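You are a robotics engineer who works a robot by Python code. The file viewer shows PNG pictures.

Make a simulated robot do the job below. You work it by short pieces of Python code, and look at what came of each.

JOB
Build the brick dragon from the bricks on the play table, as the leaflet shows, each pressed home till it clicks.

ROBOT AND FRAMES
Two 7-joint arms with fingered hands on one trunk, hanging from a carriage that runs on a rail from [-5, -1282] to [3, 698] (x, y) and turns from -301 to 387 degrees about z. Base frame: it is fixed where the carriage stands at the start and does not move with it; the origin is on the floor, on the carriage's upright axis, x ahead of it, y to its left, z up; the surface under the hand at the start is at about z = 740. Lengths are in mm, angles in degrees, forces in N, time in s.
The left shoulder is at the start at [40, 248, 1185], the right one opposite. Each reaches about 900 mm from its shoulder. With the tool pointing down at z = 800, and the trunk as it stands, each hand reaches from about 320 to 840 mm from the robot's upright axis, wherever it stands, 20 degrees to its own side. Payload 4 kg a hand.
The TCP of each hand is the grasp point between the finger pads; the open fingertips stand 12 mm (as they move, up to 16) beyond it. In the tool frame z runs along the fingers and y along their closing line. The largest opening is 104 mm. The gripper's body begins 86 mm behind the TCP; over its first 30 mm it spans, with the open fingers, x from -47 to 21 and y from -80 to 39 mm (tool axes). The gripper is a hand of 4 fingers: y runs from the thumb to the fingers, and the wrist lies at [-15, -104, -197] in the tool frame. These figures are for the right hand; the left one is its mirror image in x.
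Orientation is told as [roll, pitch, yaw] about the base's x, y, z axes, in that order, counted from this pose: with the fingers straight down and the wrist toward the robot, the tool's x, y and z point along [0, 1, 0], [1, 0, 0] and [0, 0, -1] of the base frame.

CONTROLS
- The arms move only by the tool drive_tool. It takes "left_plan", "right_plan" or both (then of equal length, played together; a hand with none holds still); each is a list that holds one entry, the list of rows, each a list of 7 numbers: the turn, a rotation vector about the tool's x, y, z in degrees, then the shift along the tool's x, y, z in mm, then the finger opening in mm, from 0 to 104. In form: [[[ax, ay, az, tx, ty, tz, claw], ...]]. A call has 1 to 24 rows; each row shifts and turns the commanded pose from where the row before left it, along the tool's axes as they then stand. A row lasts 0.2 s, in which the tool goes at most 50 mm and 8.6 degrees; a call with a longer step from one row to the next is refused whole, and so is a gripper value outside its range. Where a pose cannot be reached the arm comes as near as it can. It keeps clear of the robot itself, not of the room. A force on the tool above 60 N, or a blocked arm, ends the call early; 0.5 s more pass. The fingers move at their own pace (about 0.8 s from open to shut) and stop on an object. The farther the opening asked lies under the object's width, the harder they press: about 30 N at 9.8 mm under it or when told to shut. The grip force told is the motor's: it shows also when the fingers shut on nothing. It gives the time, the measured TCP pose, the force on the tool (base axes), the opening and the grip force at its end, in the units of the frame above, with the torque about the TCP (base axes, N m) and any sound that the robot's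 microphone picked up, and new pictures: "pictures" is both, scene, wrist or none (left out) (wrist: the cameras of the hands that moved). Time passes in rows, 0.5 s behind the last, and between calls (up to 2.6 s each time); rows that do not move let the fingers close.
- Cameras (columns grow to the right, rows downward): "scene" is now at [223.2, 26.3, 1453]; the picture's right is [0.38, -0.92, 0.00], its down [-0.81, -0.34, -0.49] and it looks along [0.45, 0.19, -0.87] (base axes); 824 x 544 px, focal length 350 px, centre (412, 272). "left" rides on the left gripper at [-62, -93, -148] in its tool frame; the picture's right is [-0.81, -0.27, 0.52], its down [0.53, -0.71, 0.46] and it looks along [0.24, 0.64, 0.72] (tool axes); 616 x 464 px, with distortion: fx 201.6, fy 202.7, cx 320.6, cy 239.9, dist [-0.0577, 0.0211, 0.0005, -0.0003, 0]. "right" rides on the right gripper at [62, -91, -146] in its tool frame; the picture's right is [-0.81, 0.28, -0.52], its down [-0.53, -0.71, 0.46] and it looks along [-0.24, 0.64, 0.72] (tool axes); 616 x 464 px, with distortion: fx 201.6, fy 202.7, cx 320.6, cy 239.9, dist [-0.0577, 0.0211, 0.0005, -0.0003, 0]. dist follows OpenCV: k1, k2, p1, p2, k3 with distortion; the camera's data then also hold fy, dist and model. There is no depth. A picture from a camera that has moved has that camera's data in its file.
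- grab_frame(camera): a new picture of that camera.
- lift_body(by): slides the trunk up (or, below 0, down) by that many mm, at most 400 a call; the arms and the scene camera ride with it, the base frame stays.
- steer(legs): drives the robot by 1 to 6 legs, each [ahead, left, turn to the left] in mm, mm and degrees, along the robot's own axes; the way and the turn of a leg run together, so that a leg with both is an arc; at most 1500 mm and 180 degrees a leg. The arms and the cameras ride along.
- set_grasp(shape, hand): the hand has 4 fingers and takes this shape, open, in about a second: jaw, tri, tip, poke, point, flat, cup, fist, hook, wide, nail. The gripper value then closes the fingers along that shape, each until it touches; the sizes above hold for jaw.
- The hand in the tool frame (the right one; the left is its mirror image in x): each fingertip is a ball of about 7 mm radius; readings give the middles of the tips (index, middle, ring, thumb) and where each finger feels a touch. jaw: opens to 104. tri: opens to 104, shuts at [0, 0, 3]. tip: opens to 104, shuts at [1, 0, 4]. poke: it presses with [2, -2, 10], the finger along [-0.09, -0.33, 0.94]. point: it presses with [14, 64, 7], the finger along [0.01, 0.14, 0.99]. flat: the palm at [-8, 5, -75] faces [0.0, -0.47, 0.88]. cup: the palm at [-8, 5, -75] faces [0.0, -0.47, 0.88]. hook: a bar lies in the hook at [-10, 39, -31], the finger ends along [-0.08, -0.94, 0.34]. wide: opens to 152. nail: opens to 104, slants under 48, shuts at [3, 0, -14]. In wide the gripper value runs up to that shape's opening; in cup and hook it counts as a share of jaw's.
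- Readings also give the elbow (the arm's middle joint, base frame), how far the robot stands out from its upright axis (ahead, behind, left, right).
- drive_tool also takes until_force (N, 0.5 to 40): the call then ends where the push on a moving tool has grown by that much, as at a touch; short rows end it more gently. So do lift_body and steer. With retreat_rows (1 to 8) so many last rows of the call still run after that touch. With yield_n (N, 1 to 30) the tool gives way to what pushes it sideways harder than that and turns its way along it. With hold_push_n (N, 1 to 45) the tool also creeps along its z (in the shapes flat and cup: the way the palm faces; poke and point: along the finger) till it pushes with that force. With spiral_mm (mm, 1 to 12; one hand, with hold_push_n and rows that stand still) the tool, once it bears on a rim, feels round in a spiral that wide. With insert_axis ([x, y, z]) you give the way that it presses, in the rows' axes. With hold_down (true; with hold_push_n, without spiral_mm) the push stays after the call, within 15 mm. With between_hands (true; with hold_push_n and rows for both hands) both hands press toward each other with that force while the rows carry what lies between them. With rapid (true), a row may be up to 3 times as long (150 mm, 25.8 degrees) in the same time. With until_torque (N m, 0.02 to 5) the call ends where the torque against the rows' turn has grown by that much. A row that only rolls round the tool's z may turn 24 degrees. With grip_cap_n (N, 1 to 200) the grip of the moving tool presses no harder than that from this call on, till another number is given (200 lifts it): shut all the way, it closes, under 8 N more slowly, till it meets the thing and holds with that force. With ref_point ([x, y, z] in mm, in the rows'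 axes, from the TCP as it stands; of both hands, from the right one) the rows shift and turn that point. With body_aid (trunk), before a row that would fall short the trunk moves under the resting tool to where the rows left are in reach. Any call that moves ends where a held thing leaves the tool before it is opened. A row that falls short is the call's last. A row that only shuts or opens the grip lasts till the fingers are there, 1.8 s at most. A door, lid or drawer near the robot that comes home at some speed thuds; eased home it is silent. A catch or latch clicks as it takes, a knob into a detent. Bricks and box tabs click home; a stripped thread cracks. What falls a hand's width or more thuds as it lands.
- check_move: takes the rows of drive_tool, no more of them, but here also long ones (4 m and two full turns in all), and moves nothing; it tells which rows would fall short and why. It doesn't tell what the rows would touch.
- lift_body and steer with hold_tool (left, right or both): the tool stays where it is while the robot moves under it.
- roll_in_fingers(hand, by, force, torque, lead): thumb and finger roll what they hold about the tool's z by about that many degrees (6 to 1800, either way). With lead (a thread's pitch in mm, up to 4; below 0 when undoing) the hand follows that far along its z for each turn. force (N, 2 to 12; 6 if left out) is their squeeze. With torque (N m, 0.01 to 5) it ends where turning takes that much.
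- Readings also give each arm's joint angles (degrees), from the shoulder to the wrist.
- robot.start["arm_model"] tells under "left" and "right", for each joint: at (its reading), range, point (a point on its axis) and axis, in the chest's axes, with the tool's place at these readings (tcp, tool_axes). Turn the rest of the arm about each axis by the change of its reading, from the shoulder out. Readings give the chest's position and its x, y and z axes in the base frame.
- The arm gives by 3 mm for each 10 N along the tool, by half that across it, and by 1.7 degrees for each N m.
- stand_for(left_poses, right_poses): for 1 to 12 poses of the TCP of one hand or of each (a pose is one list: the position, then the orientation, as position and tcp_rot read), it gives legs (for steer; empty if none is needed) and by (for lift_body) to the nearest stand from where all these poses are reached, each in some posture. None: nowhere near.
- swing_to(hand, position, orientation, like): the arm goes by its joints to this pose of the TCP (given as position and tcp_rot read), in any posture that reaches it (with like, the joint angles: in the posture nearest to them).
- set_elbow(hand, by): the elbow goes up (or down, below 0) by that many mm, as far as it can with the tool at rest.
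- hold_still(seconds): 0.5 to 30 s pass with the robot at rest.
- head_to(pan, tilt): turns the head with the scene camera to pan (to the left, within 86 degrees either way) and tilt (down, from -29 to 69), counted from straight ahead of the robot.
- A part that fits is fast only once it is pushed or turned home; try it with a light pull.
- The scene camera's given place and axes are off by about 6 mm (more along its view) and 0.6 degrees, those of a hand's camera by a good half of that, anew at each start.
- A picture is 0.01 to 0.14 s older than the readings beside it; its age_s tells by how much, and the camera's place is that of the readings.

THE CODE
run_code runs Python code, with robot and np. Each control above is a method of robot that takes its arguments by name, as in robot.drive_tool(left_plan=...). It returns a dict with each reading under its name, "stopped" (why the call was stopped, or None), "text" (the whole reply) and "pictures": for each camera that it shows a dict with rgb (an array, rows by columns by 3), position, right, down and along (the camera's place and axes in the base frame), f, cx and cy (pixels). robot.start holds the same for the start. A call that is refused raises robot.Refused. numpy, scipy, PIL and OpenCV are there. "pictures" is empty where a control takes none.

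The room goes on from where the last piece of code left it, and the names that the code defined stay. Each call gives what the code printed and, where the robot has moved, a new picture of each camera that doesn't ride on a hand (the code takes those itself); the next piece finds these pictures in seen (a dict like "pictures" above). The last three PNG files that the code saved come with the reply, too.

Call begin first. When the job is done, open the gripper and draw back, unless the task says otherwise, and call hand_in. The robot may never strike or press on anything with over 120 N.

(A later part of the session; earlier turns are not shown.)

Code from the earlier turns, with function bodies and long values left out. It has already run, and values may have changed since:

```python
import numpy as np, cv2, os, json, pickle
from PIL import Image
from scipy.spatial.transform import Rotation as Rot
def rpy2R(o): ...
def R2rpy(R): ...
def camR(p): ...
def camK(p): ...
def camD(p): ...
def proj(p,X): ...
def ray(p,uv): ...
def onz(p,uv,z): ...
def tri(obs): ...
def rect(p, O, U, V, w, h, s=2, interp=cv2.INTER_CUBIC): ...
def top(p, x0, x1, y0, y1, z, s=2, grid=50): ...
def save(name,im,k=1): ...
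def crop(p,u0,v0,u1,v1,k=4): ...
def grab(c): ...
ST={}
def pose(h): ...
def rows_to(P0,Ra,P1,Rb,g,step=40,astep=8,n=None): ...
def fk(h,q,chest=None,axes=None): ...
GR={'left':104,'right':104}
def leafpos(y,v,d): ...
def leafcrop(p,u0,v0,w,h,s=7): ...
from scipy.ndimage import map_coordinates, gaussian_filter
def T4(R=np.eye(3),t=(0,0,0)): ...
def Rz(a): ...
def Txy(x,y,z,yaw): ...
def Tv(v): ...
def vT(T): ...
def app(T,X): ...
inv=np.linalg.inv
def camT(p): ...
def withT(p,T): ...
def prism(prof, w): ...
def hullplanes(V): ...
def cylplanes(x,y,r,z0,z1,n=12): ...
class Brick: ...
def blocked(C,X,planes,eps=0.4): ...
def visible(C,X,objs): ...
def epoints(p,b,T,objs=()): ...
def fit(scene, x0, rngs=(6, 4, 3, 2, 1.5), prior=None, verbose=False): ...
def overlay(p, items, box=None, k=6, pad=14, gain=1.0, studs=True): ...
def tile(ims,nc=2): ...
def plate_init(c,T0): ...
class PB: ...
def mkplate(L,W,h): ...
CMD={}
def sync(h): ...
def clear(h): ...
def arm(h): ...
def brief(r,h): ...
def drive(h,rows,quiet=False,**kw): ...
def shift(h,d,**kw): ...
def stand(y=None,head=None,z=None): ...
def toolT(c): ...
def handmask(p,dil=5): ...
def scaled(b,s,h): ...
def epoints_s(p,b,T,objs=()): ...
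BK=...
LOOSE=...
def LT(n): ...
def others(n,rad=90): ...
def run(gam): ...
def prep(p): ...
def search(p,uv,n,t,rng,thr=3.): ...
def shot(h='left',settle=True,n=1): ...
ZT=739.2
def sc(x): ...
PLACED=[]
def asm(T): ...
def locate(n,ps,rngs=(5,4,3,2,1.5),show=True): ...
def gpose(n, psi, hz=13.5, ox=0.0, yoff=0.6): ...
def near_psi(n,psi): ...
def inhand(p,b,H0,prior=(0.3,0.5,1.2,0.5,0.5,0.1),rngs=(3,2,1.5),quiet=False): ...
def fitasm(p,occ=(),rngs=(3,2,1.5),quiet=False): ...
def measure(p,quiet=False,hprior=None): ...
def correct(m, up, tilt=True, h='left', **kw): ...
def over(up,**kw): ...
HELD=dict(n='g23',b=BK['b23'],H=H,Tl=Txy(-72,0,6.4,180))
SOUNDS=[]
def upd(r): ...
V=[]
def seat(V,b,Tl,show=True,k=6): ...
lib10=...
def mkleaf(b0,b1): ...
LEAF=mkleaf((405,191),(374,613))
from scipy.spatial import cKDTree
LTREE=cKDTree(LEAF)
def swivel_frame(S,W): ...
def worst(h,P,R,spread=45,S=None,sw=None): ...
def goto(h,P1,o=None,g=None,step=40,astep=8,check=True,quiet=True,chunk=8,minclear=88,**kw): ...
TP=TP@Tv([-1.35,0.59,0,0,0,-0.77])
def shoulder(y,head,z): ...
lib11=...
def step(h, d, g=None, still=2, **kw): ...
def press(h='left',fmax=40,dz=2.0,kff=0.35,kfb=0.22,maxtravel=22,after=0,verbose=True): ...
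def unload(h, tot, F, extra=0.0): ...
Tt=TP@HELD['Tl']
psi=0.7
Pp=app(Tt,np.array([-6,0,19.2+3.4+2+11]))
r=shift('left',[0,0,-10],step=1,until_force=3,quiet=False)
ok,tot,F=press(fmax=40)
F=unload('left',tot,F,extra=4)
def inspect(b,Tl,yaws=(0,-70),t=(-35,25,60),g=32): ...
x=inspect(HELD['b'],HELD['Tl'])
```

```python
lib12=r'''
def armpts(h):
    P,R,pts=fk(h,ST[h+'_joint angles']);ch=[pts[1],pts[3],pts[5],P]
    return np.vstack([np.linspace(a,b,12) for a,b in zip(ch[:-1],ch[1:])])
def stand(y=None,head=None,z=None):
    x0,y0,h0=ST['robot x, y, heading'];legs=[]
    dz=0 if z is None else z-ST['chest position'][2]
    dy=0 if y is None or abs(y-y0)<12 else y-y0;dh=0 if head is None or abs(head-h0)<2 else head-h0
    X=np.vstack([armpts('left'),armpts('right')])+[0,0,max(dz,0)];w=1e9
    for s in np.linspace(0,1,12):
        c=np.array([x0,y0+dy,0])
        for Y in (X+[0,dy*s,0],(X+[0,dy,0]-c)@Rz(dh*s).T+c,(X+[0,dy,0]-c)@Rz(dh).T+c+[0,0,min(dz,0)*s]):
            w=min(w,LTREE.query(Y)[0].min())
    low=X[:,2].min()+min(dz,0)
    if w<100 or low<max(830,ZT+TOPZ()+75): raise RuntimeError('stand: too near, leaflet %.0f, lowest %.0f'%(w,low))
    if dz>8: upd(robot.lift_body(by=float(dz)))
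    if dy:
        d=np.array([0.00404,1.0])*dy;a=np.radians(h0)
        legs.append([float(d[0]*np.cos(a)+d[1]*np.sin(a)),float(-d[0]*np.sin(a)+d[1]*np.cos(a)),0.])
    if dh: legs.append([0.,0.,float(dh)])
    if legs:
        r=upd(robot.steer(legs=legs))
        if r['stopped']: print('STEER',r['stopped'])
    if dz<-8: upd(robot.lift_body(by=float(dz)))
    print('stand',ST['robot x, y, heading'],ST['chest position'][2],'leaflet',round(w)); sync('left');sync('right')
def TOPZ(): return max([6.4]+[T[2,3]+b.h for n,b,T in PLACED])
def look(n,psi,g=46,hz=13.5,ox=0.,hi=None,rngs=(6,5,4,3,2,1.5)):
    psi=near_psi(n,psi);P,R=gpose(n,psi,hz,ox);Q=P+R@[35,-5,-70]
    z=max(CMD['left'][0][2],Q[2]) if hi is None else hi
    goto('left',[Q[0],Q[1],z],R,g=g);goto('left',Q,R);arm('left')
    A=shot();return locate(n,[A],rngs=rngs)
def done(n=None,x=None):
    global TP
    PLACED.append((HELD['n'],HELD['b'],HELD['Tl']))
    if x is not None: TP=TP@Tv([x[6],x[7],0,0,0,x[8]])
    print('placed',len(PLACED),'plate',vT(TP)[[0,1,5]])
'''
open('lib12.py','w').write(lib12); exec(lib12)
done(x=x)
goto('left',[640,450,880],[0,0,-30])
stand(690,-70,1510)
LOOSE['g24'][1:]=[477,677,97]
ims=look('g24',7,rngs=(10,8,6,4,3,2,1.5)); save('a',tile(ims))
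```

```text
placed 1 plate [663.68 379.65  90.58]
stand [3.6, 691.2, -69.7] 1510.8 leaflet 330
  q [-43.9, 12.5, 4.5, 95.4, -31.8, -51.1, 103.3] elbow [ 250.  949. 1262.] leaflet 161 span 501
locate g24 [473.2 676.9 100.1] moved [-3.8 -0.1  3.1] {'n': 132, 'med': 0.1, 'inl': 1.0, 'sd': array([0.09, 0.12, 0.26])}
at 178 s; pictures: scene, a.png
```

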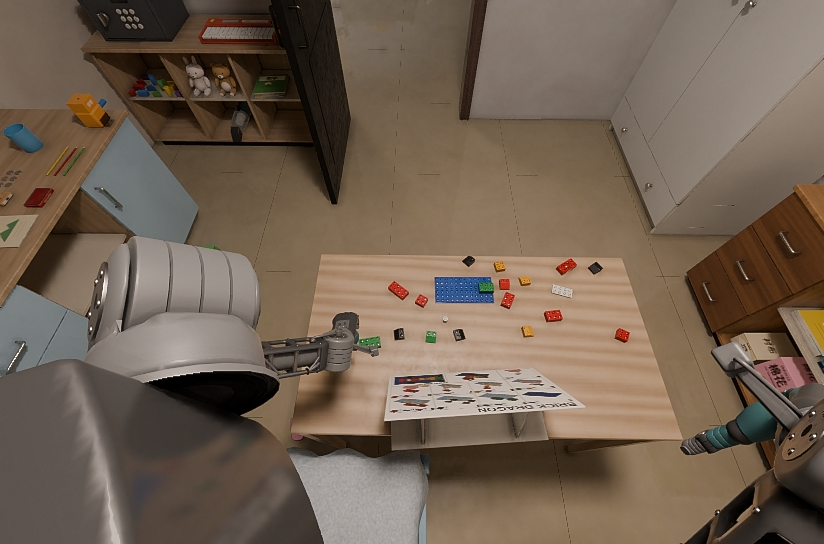

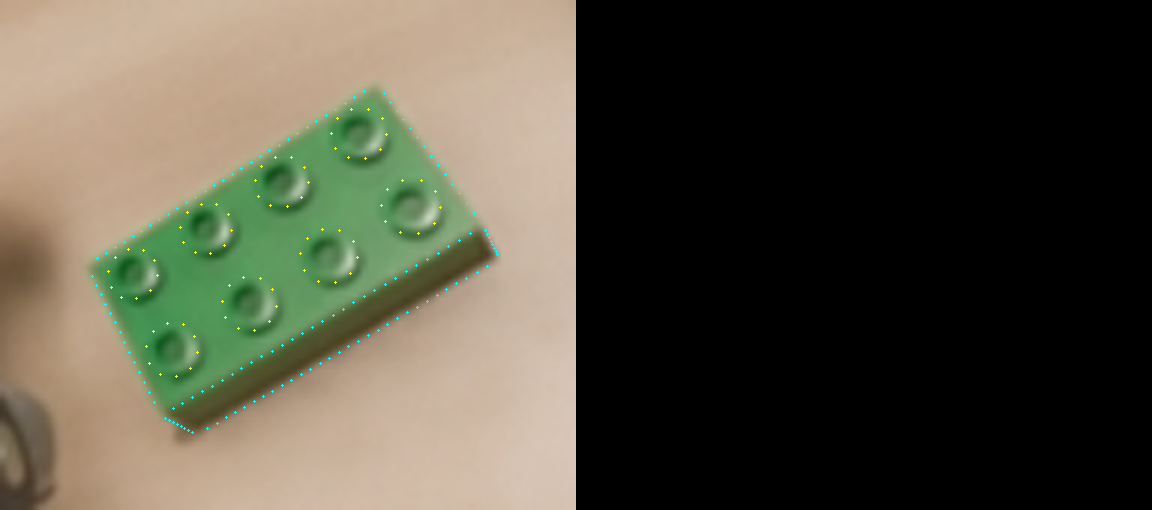

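```python
lib13=r'''
def grasp(n,psi,hz=14.,ox=0.,gs=(40,36,32,28,20,20,20),cap=30,lift=60):
    psi=near_psi(n,psi);P,R=gpose(n,psi,hz,ox,yoff=-0.8);b=BK[LOOSE[n][0]]
    goto('left',P+[0,0,30],R);B=shot();ims=locate(n,[B],rngs=(3,2,1.5))
    psi=near_psi(n,psi);P,R=gpose(n,psi,hz,ox,yoff=-0.8)
    D=inv(B['T'])@T4(R,P);Tn=T4(CMD['left'][1],CMD['left'][0])@D;Pn=0.5*(Tn[:3,3]+P)
    goto('left',Pn+[0,0,24],R)
    r=goto('left',Pn,R,step=8,until_force=4)
    if r['stopped']: raise RuntimeError('touched on the way down')
    C=shot();locate(n,[C],rngs=(3,2,1.5));print('  before closing',vT(inv(C['T'])@LT(n))[:3])
    r=drive('left',[[0,0,0,0,0,0,g] for g in gs],grip_cap_n=cap)
    D=shot();ims+=locate(n,[D],rngs=(4,3,2,1.5))
    H0=inv(D['T'])@LT(n);H0[2,3]=0.5*(H0[2,3]+(inv(C['T'])@LT(n))[2,3]);print('  in hand',H0[:3,3])
    r=shift('left',[0,0,20],step=7);r=shift('left',[0,0,lift-20],step=20,quiet=False)
    E=shot();H=inhand(E,b,H0);ims.append(overlay(E,[(b,E['T']@H,[])],gain=1.4))
    HELD.clear();HELD.update(n=n,b=b,H=H,was=LOOSE.pop(n));save('a',tile(ims,3))
def target(x,y,z,yaw,psi=0,sym=True):
    # choose the yaw of the seat that leaves the hand nearest to psi
    best=None
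    for a in ([yaw,yaw+180] if sym else [yaw]):
        T=TP@Txy(x,y,z,a)@inv(HELD['H']);d=abs((R2rpy(T[:3,:3])[2]-psi+180)%360-180)
        if best is None or d<best[0]: best=(d,a,R2rpy(T[:3,:3]))
    HELD['Tl']=Txy(x,y,z,best[1]);print('hand at seat',best[2])
def align(up=6.5,n=2):
    m=measure(shot())
    for i in range(n):
        if np.hypot(*m['e'][:2])<0.45 and abs(m['e'][5])<0.6 and abs(m['e'][2]-up)<2: break
        correct(m,up);m=measure(shot())
    save('b',m['im']);return m
'''
open('lib13.py','w').write(lib13); exec(lib13)
grasp('g24',7)
goto('left',[600,600,880]); stand(540,-70,1445)
target(16,0,6.4,0); over(50); arm('left'); over(9,step=15)
m=align()
```

```text
locate g24 [472.3 676.8 100.5] moved [-1.  -0.2  0.3] {'n': 91, 'med': 0.17, 'inl': 0.92, 'sd': array([0.15, 0.15, 0.45])}
locate g24 [473.1 676.2 100.3] moved [ 0.8 -0.6 -0.2] {'n': 75, 'med': 0.11, 'inl': 0.93, 'sd': array([0.17, 0.11, 0.45])}
  before closing [ 0.27  3.63 17.37]
left P [469.7, 675.2, 756.7] o [0.2, 0.1, 10.2] F [0.2, 0.4, 0.9] M [-0.03, -0.02, 0.03] w 24.9 gf 18.9 stop None
    | left_mean force: [0.19, 0.04, 0.16]
    | left_touch: [[-8.7, 16.7, 3.5], [9.0, 17.1, 3.4], -, [-0.2, -14.5, 1.4]]
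    | right_mean force: [-0.1, 0.04, 0.09]
locate g24 [470.4 675.7 101.5] moved [-2.6 -0.5  1.2] {'n': 62, 'med': 0.1, 'inl': 0.94, 'sd': array([0.24, 0.12, 0.53])}
  in hand [ 0.28  0.7  17.51]
left P [471.6, 679.1, 817.7] o [0.2, 0.0, 10.7] F [-1.0, 0.1, 0.0] M [-0.03, -0.01, -0.02] w 26.3 gf 19.4 stop None
    | left_touch: [[-8.8, 17.0, 3.9], [8.5, 17.3, 3.6], -, [0.3, -15.3, 2.4]]
in hand change [-0.16  0.02 -0.13  0.21 -0.34  0.18] 64 0.12 0.94
Traceback (most recent call last):
  File "code40", line 34, in <module>
    goto('left',[600,600,880]); stand(540,-70,1445)
                                ~~~~~^^^^^^^^^^^^^^
RuntimeError: stand: too near, leaflet 205, lowest 813
at 189 s; pictures: scene, a.png
```

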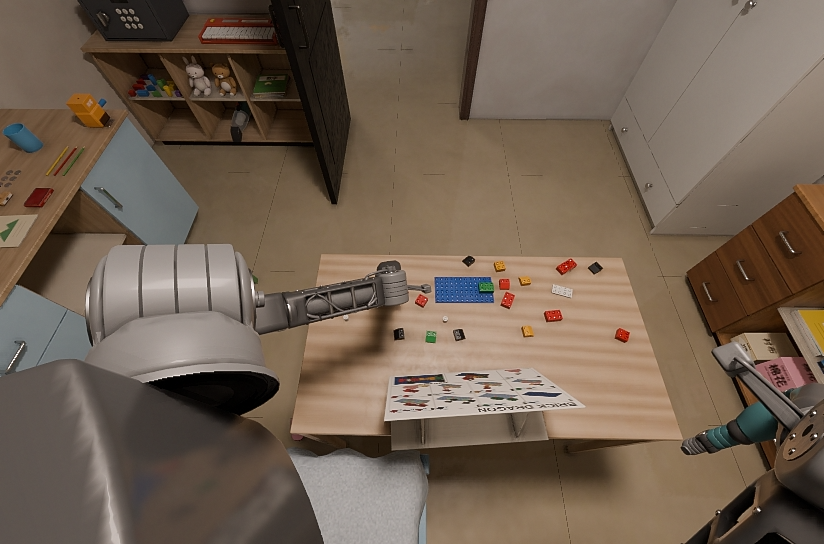

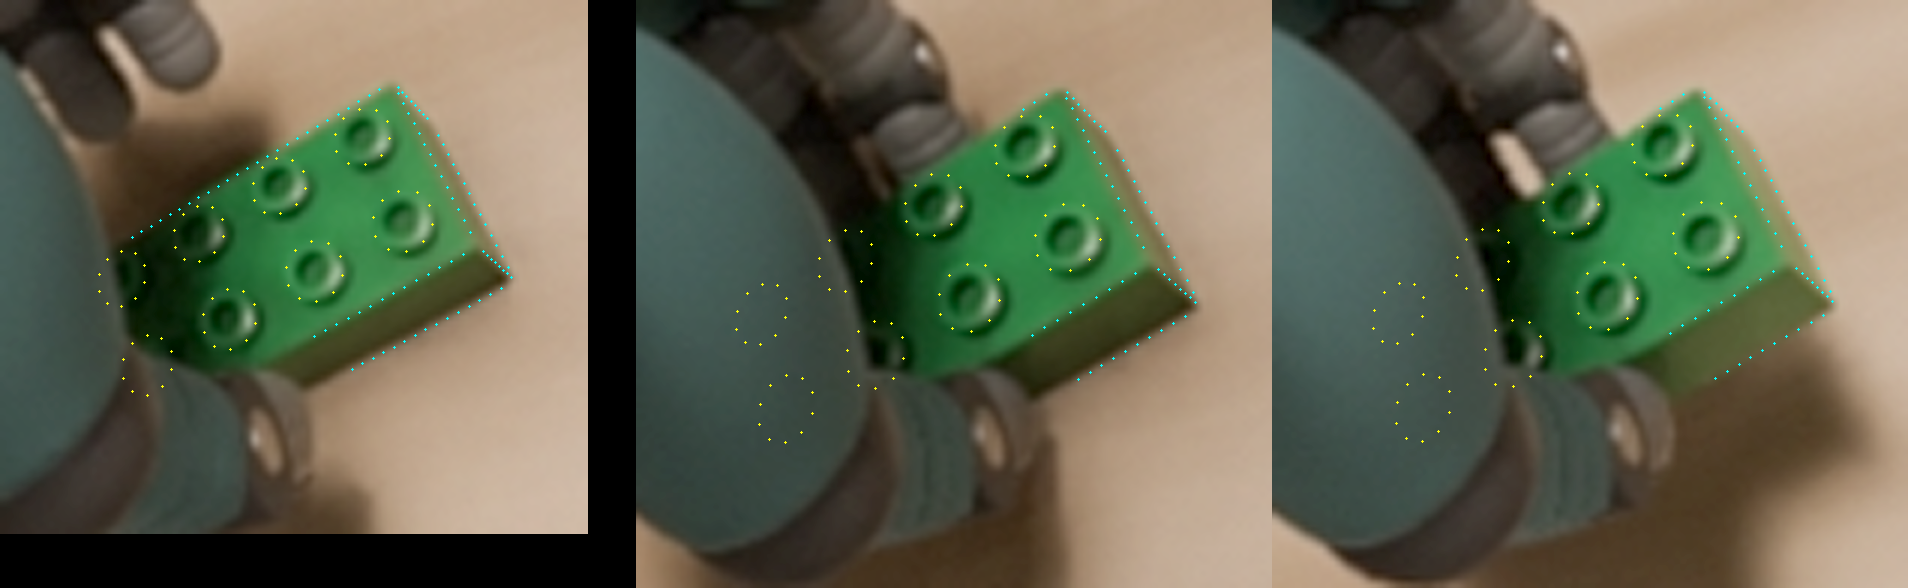

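```python
def travel(y,head,z,xy=None,o=None,clearz=None):
    dz=min(0,z-ST['chest position'][2]); zz=max(850,ZT+TOPZ()+85) if clearz is None else clearz
    P=CMD['left'][0].copy(); P[2]=max(P[2],zz-dz+5)
    if xy is not None:
        if P[2]-CMD['left'][0][2]>5: goto('left',[*CMD['left'][0][:2],min(P[2],max(zz,CMD['left'][0][2]))])
        P[:2]=xy
    goto('left',P,o); stand(y,head,z)
travel(540,-70,1445)
target(16,0,6.4,0); over(50); arm('left'); over(9,step=15)
m=align()
```

```text
stand [3.0, 538.8, -69.8] 1449.2 leaflet 221
hand at seat [-0.12 -0.17 -0.95]
  q [-14.5, 30.0, 3.4, 78.7, -7.6, -54.3, 80.3] elbow [ 389.  680. 1170.] leaflet 243 span 562
in hand change [-0.19  0.01 -0.07 -0.59  0.83  0.43] 62 0.19 0.9
plate [ 0.29  0.85  0.19  0.03 -0.03  0.15] 311 0.15 0.88 [0.07 0.08 0.15 0.1  0.09 0.06]
brick from its seat (own axes) [ 0.53 -2.72  8.87 -0.72  0.83  0.46]
in hand change [-0.13  0.07 -0.1  -0.13  0.73 -0.11] 60 0.16 0.85
plate [ 0.35  0.16 -0.23  0.05 -0.07  0.18] 311 0.14 0.87 [0.07 0.08 0.16 0.1  0.09 0.06]
brick from its seat (own axes) [ 0.06  0.99  6.15  0.52 -0.02 -0.8 ]
in hand change [-0.11 -0.13 -0.1  -0.46  0.72 -0.16] 63 0.21 0.83
plate [-0.69  0.82  0.16  0.04 -0.07  0.16] 310 0.13 0.89 [0.07 0.08 0.16 0.1  0.09 0.06]
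brick from its seat (own axes) [ 0.06  0.53  7.1  -0.28 -0.02  0.14]
at 198 s; pictures: scene, b.png
```

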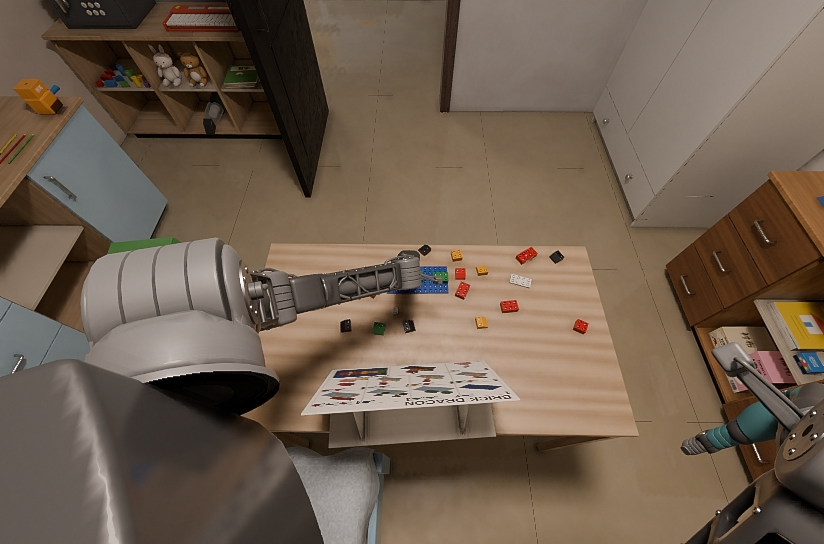

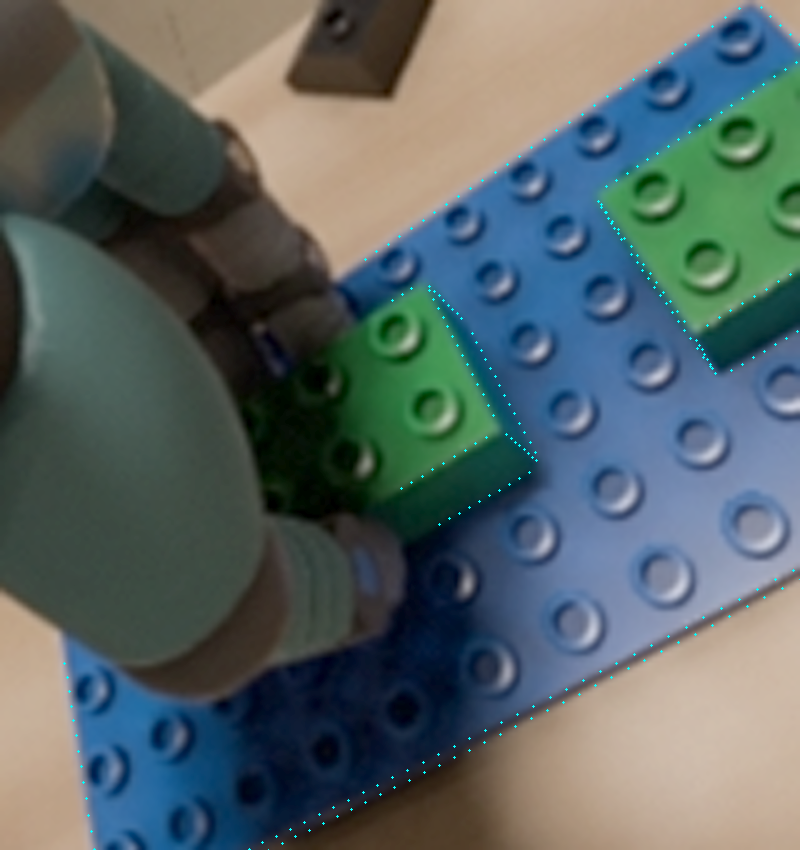

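```python
def touch(m,maxd=9):
    e=m['Tt'][:3,:3]@(m['e'][:3]*[1,1,0])
    if np.linalg.norm(e)>0.2: step('left',-e*0.8,still=1)
    r=shift('left',[0,0,-maxd],step=0.75,until_force=3,check=False)
    m=measure(shot(),hprior=(0.3,0.5,1.5,2,2,0.1)); save('b',m['im']); return m
m=touch(m)
r=drive('left',[[0,0,0,0,0,0,15]]*2,grip_cap_n=40,quiet=True)
ok,tot,F=press(fmax=45)
print(ST['left_touch'])
m=measure(shot(),hprior=(0.3,0.3,0.5,0.3,0.3,0.1)); save('a',m['im'])
```

```text
left P [661.8, 396.1, 765.5] o [0.6, 0.1, -0.5] F [0.7, -1.5, 2.0] M [0.02, 0.04, 0.02] w 26.3 gf 19.3 stop stopped in row 8 (left hand): the force on the tool changed by as much as was asked; the commanded pose now lies on the row's line, as far along as the tool got
    | left_touch: [[-9.2, 16.7, 4.1], [8.4, 16.1, 3.3], -, [0.9, -15.0, 2.8]]
    | stopped in row 8 (left hand): the force on the tool changed by as much as was asked; the commanded pose now lies on the row's line, as far along as the tool got
in hand change [-0.03  0.11  0.    0.03  0.17 -0.07] 58 0.16 0.84
plate [ 0.46  1.47 -0.13  0.04 -0.09  0.27] 308 0.12 0.89 [0.07 0.08 0.15 0.1  0.09 0.06]
brick from its seat (own axes) [ 0.45 -0.22  3.18  0.2  -0.55  0.09]
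  cmd [-0.6  0.3 -2. ] P [662.4, 398.2, 765.5] F [-0.1  0.   4.4] M [-0.01, 0.01, 0.05] tipz [3.4, 3.6, -66.2, 3.4]
  cmd [-1.3  0.6 -4. ] P [661.5, 395.6, 765.4] F [-0.8  1.4  8.9] M [0.02, 0.01, 0.09] tipz [3.4, 3.7, -66.2, 3.4]
  cmd [-2.1  1.2 -6. ] P [661.6, 395.5, 765.1] F [-0.9  1.8 12.6] M [0.01, 0.02, 0.07] tipz [3.4, 3.7, -66.2, 3.4]
  cmd [-2.9  1.9 -8. ] P [662.6, 395.5, 765.3] F [-1.2  1.9 16.1] M [-0.04, 0.04, 0.07] tipz [3.4, 3.7, -66.2, 3.4]
  cmd [ -3.8   2.6 -10. ] P [662.5, 395.3, 765.1] F [-0.6  0.4 18. ] M [0.0, 0.03, 0.01] tipz [3.4, 2.6, -66.2, 3.0]
  cmd [ -4.6   3.  -12. ] P [662.6, 396.4, 763.7] F [-2.7  1.6 22.2] M [0.02, 0.04, 0.04] tipz [3.4, 2.6, -66.2, 3.0]
  cmd [ -5.8   3.6 -14. ] P [662.4, 396.7, 761.9] F [-1.2  0.3 20. ] M [-0.03, 0.02, 0.05] tipz [3.4, 2.6, -66.2, 3.0]
  cmd [ -6.7   4.  -16. ] P [662.4, 396.5, 761.6] F [-0.2  1.2 22.6] M [-0.03, -0.06, 0.05] tipz [3.4, 2.6, -66.2, 3.0]
  cmd [ -7.4   4.6 -18. ] P [662.4, 396.6, 761.6] F [-0.4  0.4 27.5] M [-0.02, -0.01, 0.06] tipz [3.4, 2.6, -66.2, 3.0]
  cmd [ -8.1   4.9 -20. ] P [662.6, 396.5, 761.5] F [-2.4  1.5 32.9] M [-0.05, 0.0, 0.07] tipz [3.4, 2.6, -66.2, 3.0]
  cmd [ -9.3   5.6 -22. ] P [662.4, 396.5, 761.4] F [ 0.6  1.  34.8] M [-0.02, 0.02, 0.08] tipz [3.4, 2.6, -66.2, 3.0]
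  cmd [ -9.8   6.1 -24. ] P [662.4, 396.5, 761.4] F [-0.5  2.1 37.7] M [-0.03, 0.03, 0.07] tipz [3.4, 2.6, -66.2, 3.0]
[[-8.0, 18.1, 6.1], [8.7, 15.9, 2.7], None, [1.2, -17.8, 3.8]]
in hand change [ 0.33  0.47  0.36  0.49  0.16 -0.18] 63 0.07 0.94
plate [ 0.55  1.19 -0.1   0.05 -0.05  0.18] 312 0.1 0.89 [0.07 0.08 0.14 0.09 0.09 0.06]
brick from its seat (own axes) [ 0.4  -0.46 -0.91 -0.18  0.1   0.1 ]
at 211 s; pictures: scene, b.png, a.png
```

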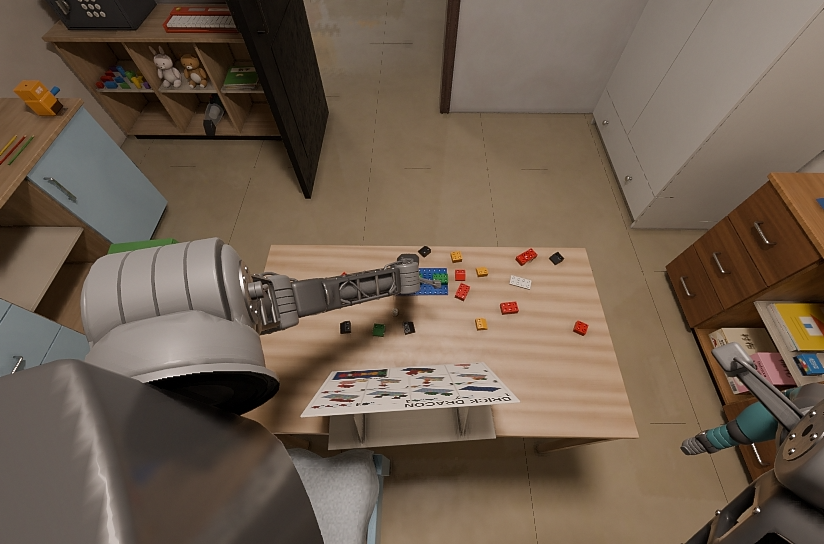

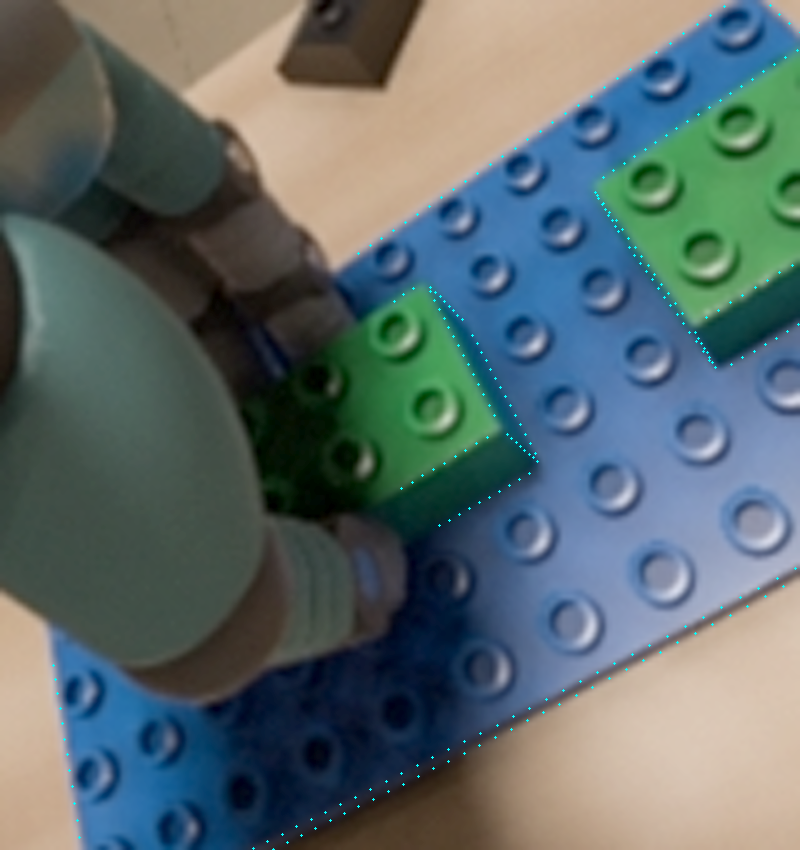

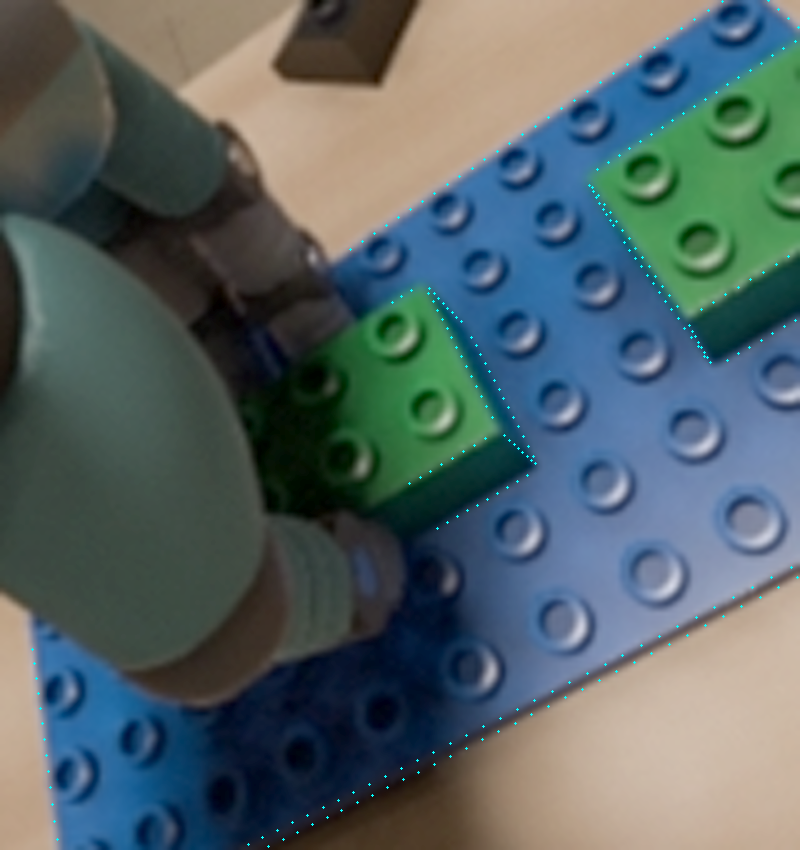

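```python
ok,tot2,F=press(fmax=50,maxtravel=10); tot=tot+tot2
print(ST['left_touch'])
m=measure(shot(),hprior=(0.3,0.3,0.5,0.3,0.3,0.1))
```

```text
cmd [-0.6  0.3 -2. ] P [662.9, 396.4, 762.6] F [-1.3  1.8 41.9] M [-0.01, 0.08, 0.09] tipz [3.4, 2.6, -66.2, 2.5]
  cmd [-1.6  1.  -4. ] P [662.9, 396.5, 762.5] F [-2.   1.3 46.7] M [0.0, 0.19, 0.13] tipz [3.4, 2.6, -66.2, 2.5]
  cmd [-2.5  1.5 -5.5] P [663.0, 396.5, 762.3] F [-1.2  1.8 48.2] M [0.03, 0.2, 0.08] tipz [2.3, 2.9, -66.2, 2.5]
  cmd [-3.   2.  -6.5] P [662.9, 396.4, 762.2] F [-1.3  1.7 52.7] M [0.04, 0.28, 0.12] tipz [2.3, 2.9, -66.2, 2.5]
[[-8.4, 17.9, 6.6], [9.6, 16.0, 3.3], None, [2.2, -18.8, 5.9]]
in hand change [ 0.51  0.32  0.42  0.32 -0.08 -0.37] 62 0.07 0.89
plate [-0.01  1.32  0.54  0.05 -0.06  0.23] 310 0.11 0.9 [0.07 0.08 0.14 0.09 0.08 0.06]
brick from its seat (own axes) [ 0.49 -0.75 -1.27 -0.14  0.05 -0.13]
at 214 s; pictures: scene
```

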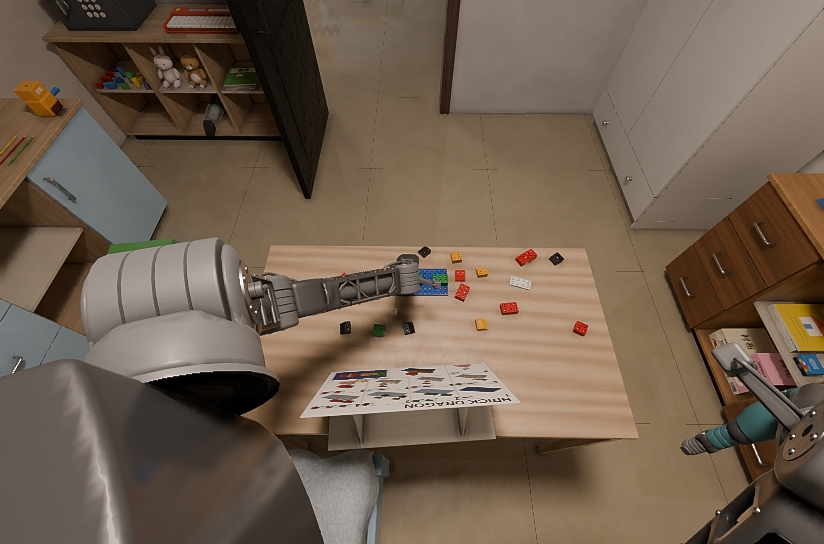

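```python
def unload(h,tot,F,extra=0.):
    for i in range(8):
        if F[2]<2: break
        z=min(6,0.42*F[2]) if F[2]>6 else 0.45*F[2]+0.3
        d=np.array([0,0,z])-tot*[1,1,0]*z/max(-tot[2],1)*0.9+np.clip(0.12*F*[1,1,0],-1,1)
        F,r=step(h,d)
    if extra: F,r=step(h,np.array([0,0,extra]))
    print('  unloaded F',F.round(1),'P',ST[h+'_position']);return F
def release(g=44,up=30):
    r=drive('left',[[0,0,0,0,0,0,g]]*2,quiet=True); print('  open: F',r['left_wrist_force'],r.get('left_touch'))
    sync('left'); shift('left',[0,0,up],step=8,check=False); sync('left')
F=unload('left',tot,F); release()
x=inspect(HELD['b'],HELD['Tl'],yaws=(0,-50,40))
```

```text
unloaded F [ 0.4 -1.1  1.2] P [659.2, 396.5, 762.6]
  open: F [1.2, 0.5, 0.1] [None, [6.0, 28.7, 11.8], None, None]
seat [ 0.05 -0.83  2.93 -4.98  0.14 -0.75] sd [0.21 0.21 0.42 0.5  0.53 0.28] plate [1.66 0.43 0.98] 0.42 0.62
at 229 s; pictures: scene
```

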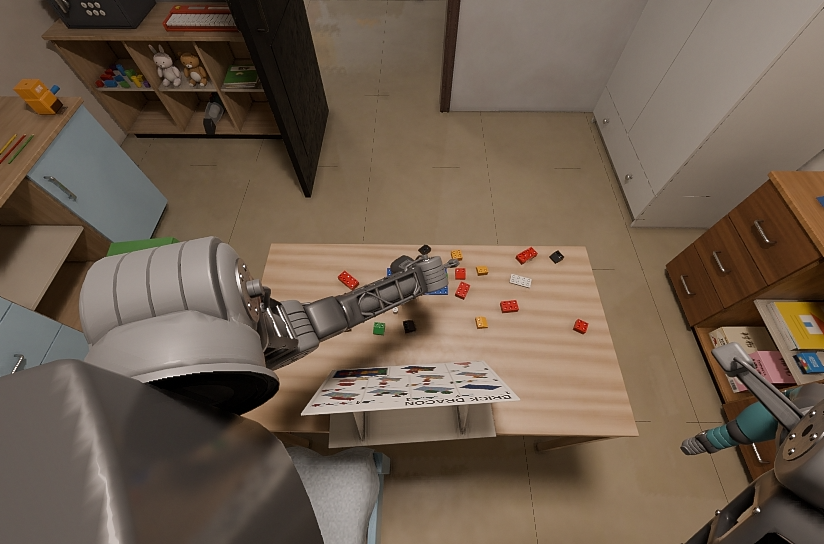

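```python
_save=save
def save(name,im,k=1):
    s=min(k,1800/max(im.shape[:2])); _save(name,im,s if s!=1 else 1)
im=np.array(Image.open('a.png')); print(im.shape); save('b',im)
```

```text
(648, 2016, 3)
at 229 s; pictures: b.png
```

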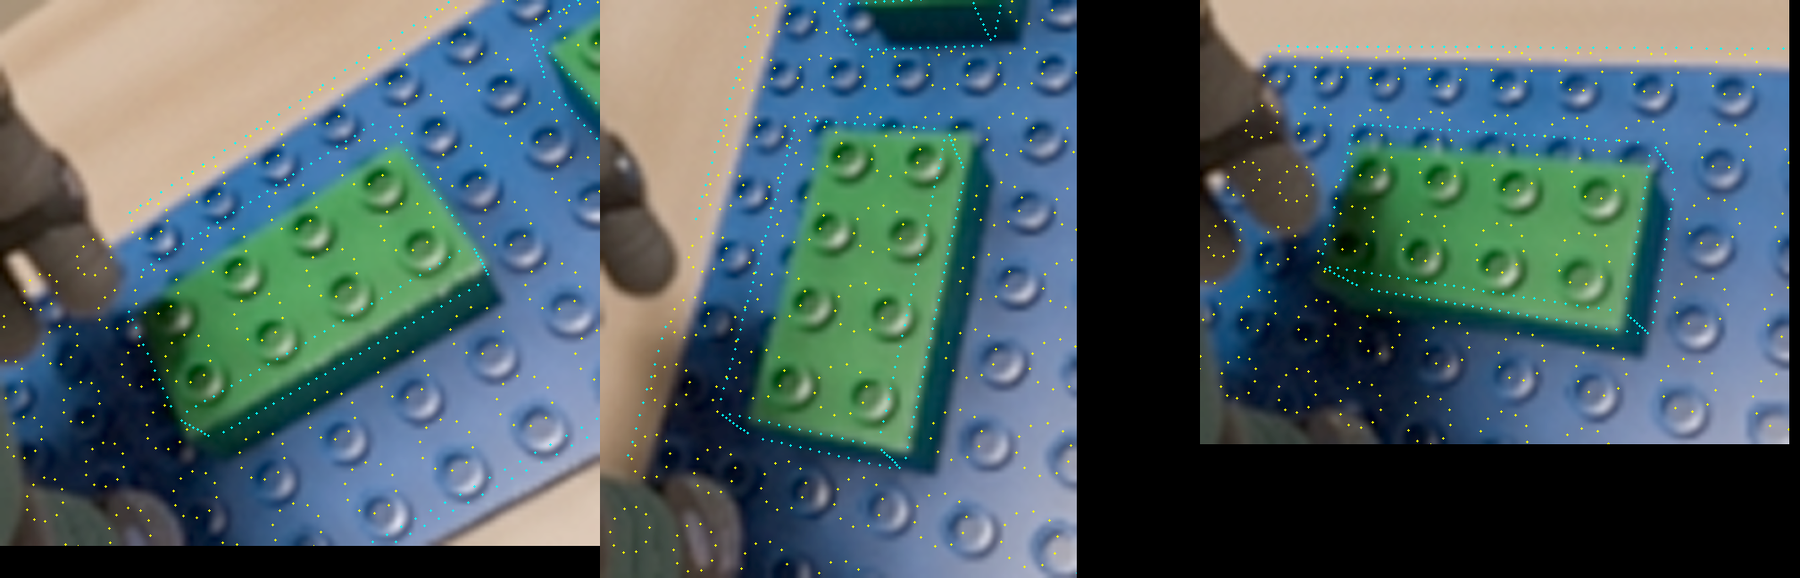

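```python
lib14=r'''
def coarse(ps,items,T0,rad=12,ang=4,st=1.0,ast=1.0):
    # items(T)-> list of (brick,T,occluders); search x,y,yaw of T0
    data=[]
    for p in ps:
        G=[gaussian_filter(p['rgb'][...,k].astype(float),0.9) for k in range(3)]
        gx=np.stack([np.gradient(g,axis=1) for g in G],-1);gy=np.stack([np.gradient(g,axis=0) for g in G],-1)
        X=[];N=[]
        for b,T,o in items(T0):
            Pl,uv,n,t=epoints(p,b,T,o);X.append(app(inv(T0)@T,Pl));N.append(n)
        data.append((p,gx,gy,np.vstack(X),np.vstack(N)))
    sh=np.array([(a,b,0) for a in np.arange(-rad,rad+.01,st) for b in np.arange(-rad,rad+.01,st)]);best=(-1,)
    for a in np.arange(-ang,ang+.01,ast):
        sc=0
        for p,gx,gy,X,N in data:
            uv=proj(p,app(T0,(X@Rz(a).T)[None]+sh[:,None]));H,W=gx.shape[:2]
            ii=np.clip(uv.round().astype(int),0,[W-1,H-1])
            g=np.linalg.norm(gx[ii[...,1],ii[...,0]]*N[None,:,:1]+gy[ii[...,1],ii[...,0]]*N[None,:,1:],axis=-1)
            sc=sc+np.minimum(g,20).sum(1)
        k=sc.argmax()
        if sc[k]>best[0]: best=(sc[k],sh[k],a)
    return T0@Txy(best[1][0],best[1][1],0,best[2])
def findplate(ps,extra=(),occ=()):
    global TP
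    def items(T):
        A=asm(T)+[(b,T@Tl) for b,Tl in extra];return [(b,Tb,[a for j,a in enumerate(A) if j!=i]+list(occ)) for i,(b,Tb) in enumerate(A)]
    T=coarse(ps,items,TP)
    x,info=fit(lambda x:[(p,*s) for p in ps for s in items(T@Txy(x[0],x[1],0,x[2]))],np.zeros(3),rngs=(3,2,1.5))
    T=T@Txy(x[0],x[1],0,x[2]);print('plate moved',vT(inv(TP)@T)[[0,1,5]],'now',vT(T)[[0,1,5]],info['med'],info['inl']);TP=T
def inspect(b=None,Tl=None,yaws=(0,-50),t=(-35,25,60),g=32):
    global V
    b=HELD['b'] if b is None else b;Tl=HELD['Tl'] if Tl is None else Tl
    V=[]
    for psi in yaws:
        R=rpy2R([0,0,psi]);P=(TP@Tl)[:3,3]-R@np.array(t,float);P[2]=max(P[2],ZT+TOPZ()+28)
        goto('left',P,R,g=g); V.append(shot())
    findplate(V,[(b,Tl)])
    x,ims=seat(V,b,Tl); save('a',tile(ims,3)); return x
'''
open('lib14.py','w').write(lib14); exec(lib14)
x=inspect(yaws=(40,0,-50))
```

```text
plate moved [1.17 5.57 0.33] now [658.1  380.77  90.9 ] 0.31 0.8
seat [ 0.59  0.18  0.73 -0.09 -0.52  0.1 ] sd [0.14 0.16 0.29 0.33 0.41 0.22] plate [-0.15 -0.07  0.1 ] 0.15 0.88
at 235 s; pictures: scene, a.png
```

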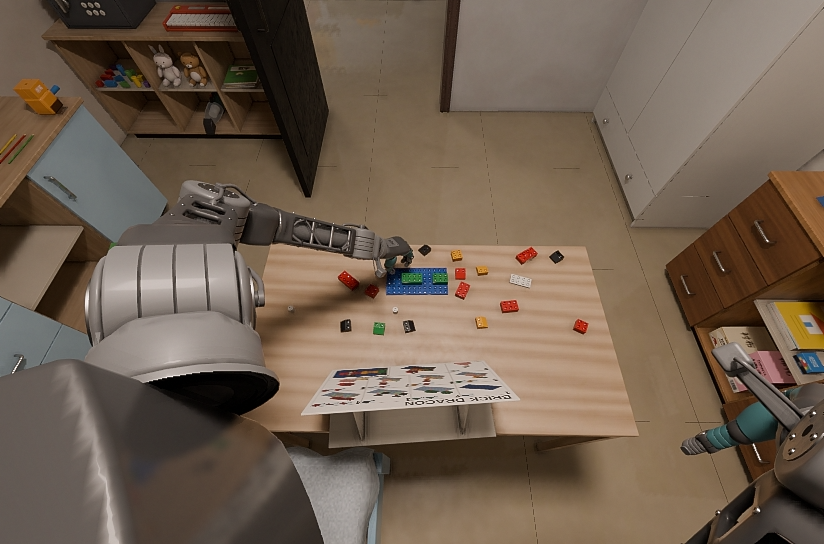

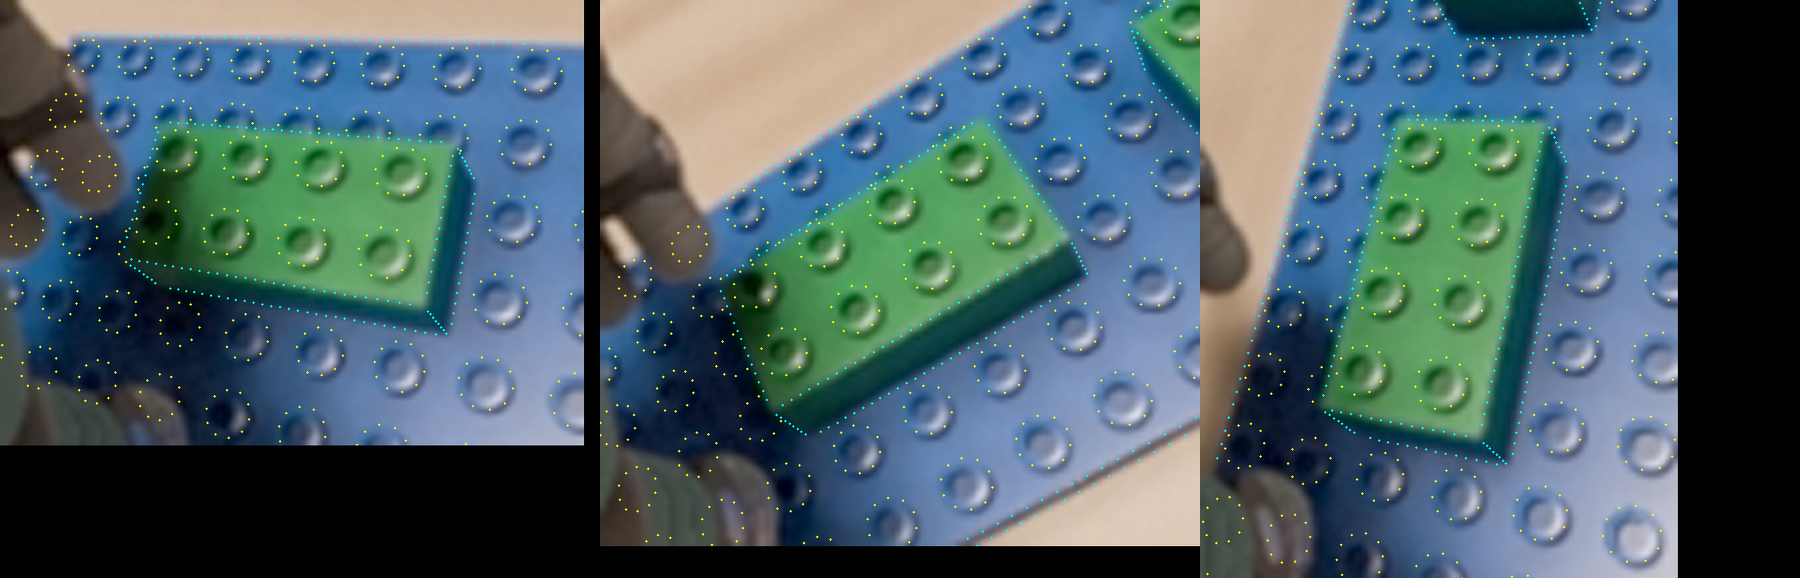

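```python
lib15=r'''
def press(h='left',fmax=45,dz=2.0,kff=0.38,kfb=0.22,maxtravel=36,verbose=True):
    n0=len(SOUNDS);S=fk(h,ST[h+'_joint angles'])[2][1];u=(S-CMD[h][0])*[1,1,0];u/=np.linalg.norm(u)
    F=np.array(ST[h+'_wrist_force'],float)*[0,0,1];tot=np.zeros(3);log=[];z0=ST[h+'_position'][2]
    for i in range(30):
        z=min(dz,max(0.8,(fmax-F[2]+1)*0.5))
        d=np.array([0,0,-z])+(kff*z*u if F[2]>1.5 or i==0 else 0)+np.clip(kfb*F*[1,1,0],-1,1)
        F,r=step(h,d);tot=tot+d;log.append('%.0f/%.1f(%.0f,%.0f)'%(F[2],r[h+'_position'][2]-z0,F[0],F[1]))
        if any('click' in s[1] for s in SOUNDS[n0:]) or F[2]>=fmax or r['stopped'] or -tot[2]>maxtravel: break
    ok=any('click' in s[1] for s in SOUNDS[n0:])
    print('  press',' '.join(log));print('  CLICK' if ok else '  no click','cmd',tot.round(1),'P',r[h+'_position'],'M',r[h+'_moment'],'touch',r.get(h+'_touch'))
    return ok,tot,F
def unload(h,tot,F,extra=0.):
    k=-tot*[1,1,0]/max(-tot[2],1);log=[];P0=np.array(ST[h+'_position'])
    for i in range(14):
        if F[2]<1.8: break
        z=min(3.5,0.3*F[2]+0.4)
        F,r=step(h,np.array([0,0,z])+k*z*1.15+np.clip(0.25*F*[1,1,0],-1.2,1.2));log.append('%.0f(%.0f,%.0f)'%(F[2],F[0],F[1]))
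    if extra: F,r=step(h,np.array([0,0,extra]))
    print('  unload',' '.join(log),'moved',(np.array(ST[h+'_position'])-P0).round(1));return F
def toppress(b=None,Tl=None,ox=0.,oy=0.,psi=None,g=3,fmax=45):
    b=HELD['b'] if b is None else b;Tl=HELD['Tl'] if Tl is None else Tl
    psi=vT(TP)[5]-90 if psi is None else psi;R=rpy2R([0,0,psi])
    Pp=app(TP@Tl,np.array([ox,oy,b.h+4.5+12]))-R[:,1]*1.5
    goto('left',Pp+[0,0,30],R,g=g);goto('left',Pp+[0,0,6],R,step=10)
    upd(robot.hold_still(seconds=0.5));e=(Pp-np.array(ST['left_position']))*[1,1,0];step('left',0.7*e)
    print('  tips',ST['left_fingertips'],'off',e)
    r=shift('left',[0,0,-12],step=1,until_force=3,check=False,quiet=True)
    ok,tot,F=press(fmax=fmax);unload('left',tot,F,extra=4);sync('left');shift('left',[0,0,25],step=10,check=False);sync('left');return ok
'''
open('lib15.py','w').write(lib15); exec(lib15)
ok=toppress()
x=inspect(yaws=(0,-50))
```

```text
tips [[-8.2, 7.8, 3.4], [8.9, 8.3, 4.1], [25.3, -7.2, -55.0], [0.1, -8.7, 2.8]] off [ 0.05  0.15 -0.  ]
left P [655.9, 396.8, 781.3] o [-0.1, -0.1, 1.0] F [-0.4, 0.0, 0.1] M [-0.02, 0.04, 0.02] w 1.7 gf 0.0 stop stopped in row 8 (left hand): the force on the tool changed by as much as was asked; the commanded pose now lies on the row's line, as far along as the tool got
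    | left_touch: [[-5.4, 11.3, 11.6], [10.2, 5.9, 11.3], -, -]
    | stopped in row 8 (left hand): the force on the tool changed by as much as was asked; the commanded pose now lies on the row's line, as far along as the tool got
  ** SOUND 244.1 heard: click
  press 3/0.0(1,0) 7/0.4(1,-0) 12/0.0(-0,2)
  CLICK cmd [-1.7  0.9 -6. ] P [657.6, 395.6, 781.3] M [-0.02, -0.07, 0.02] touch [[-5.4, 9.1, 11.4], [11.7, 6.4, 11.0], None, None]
  unload 8(1,0) 2(1,-0) moved [-2.8  1.3  2.8]
plate moved [ 1.96  3.48 -0.33] now [654.59 382.68  90.58] 0.25 0.86
seat [ 0.29  0.02  0.32 -0.01 -0.83  0.29] sd [0.23 0.24 0.47 0.4  0.59 0.31] plate [-0.03  0.13 -0.03] 0.15 0.89
at 252 s; pictures: scene, a.png
```

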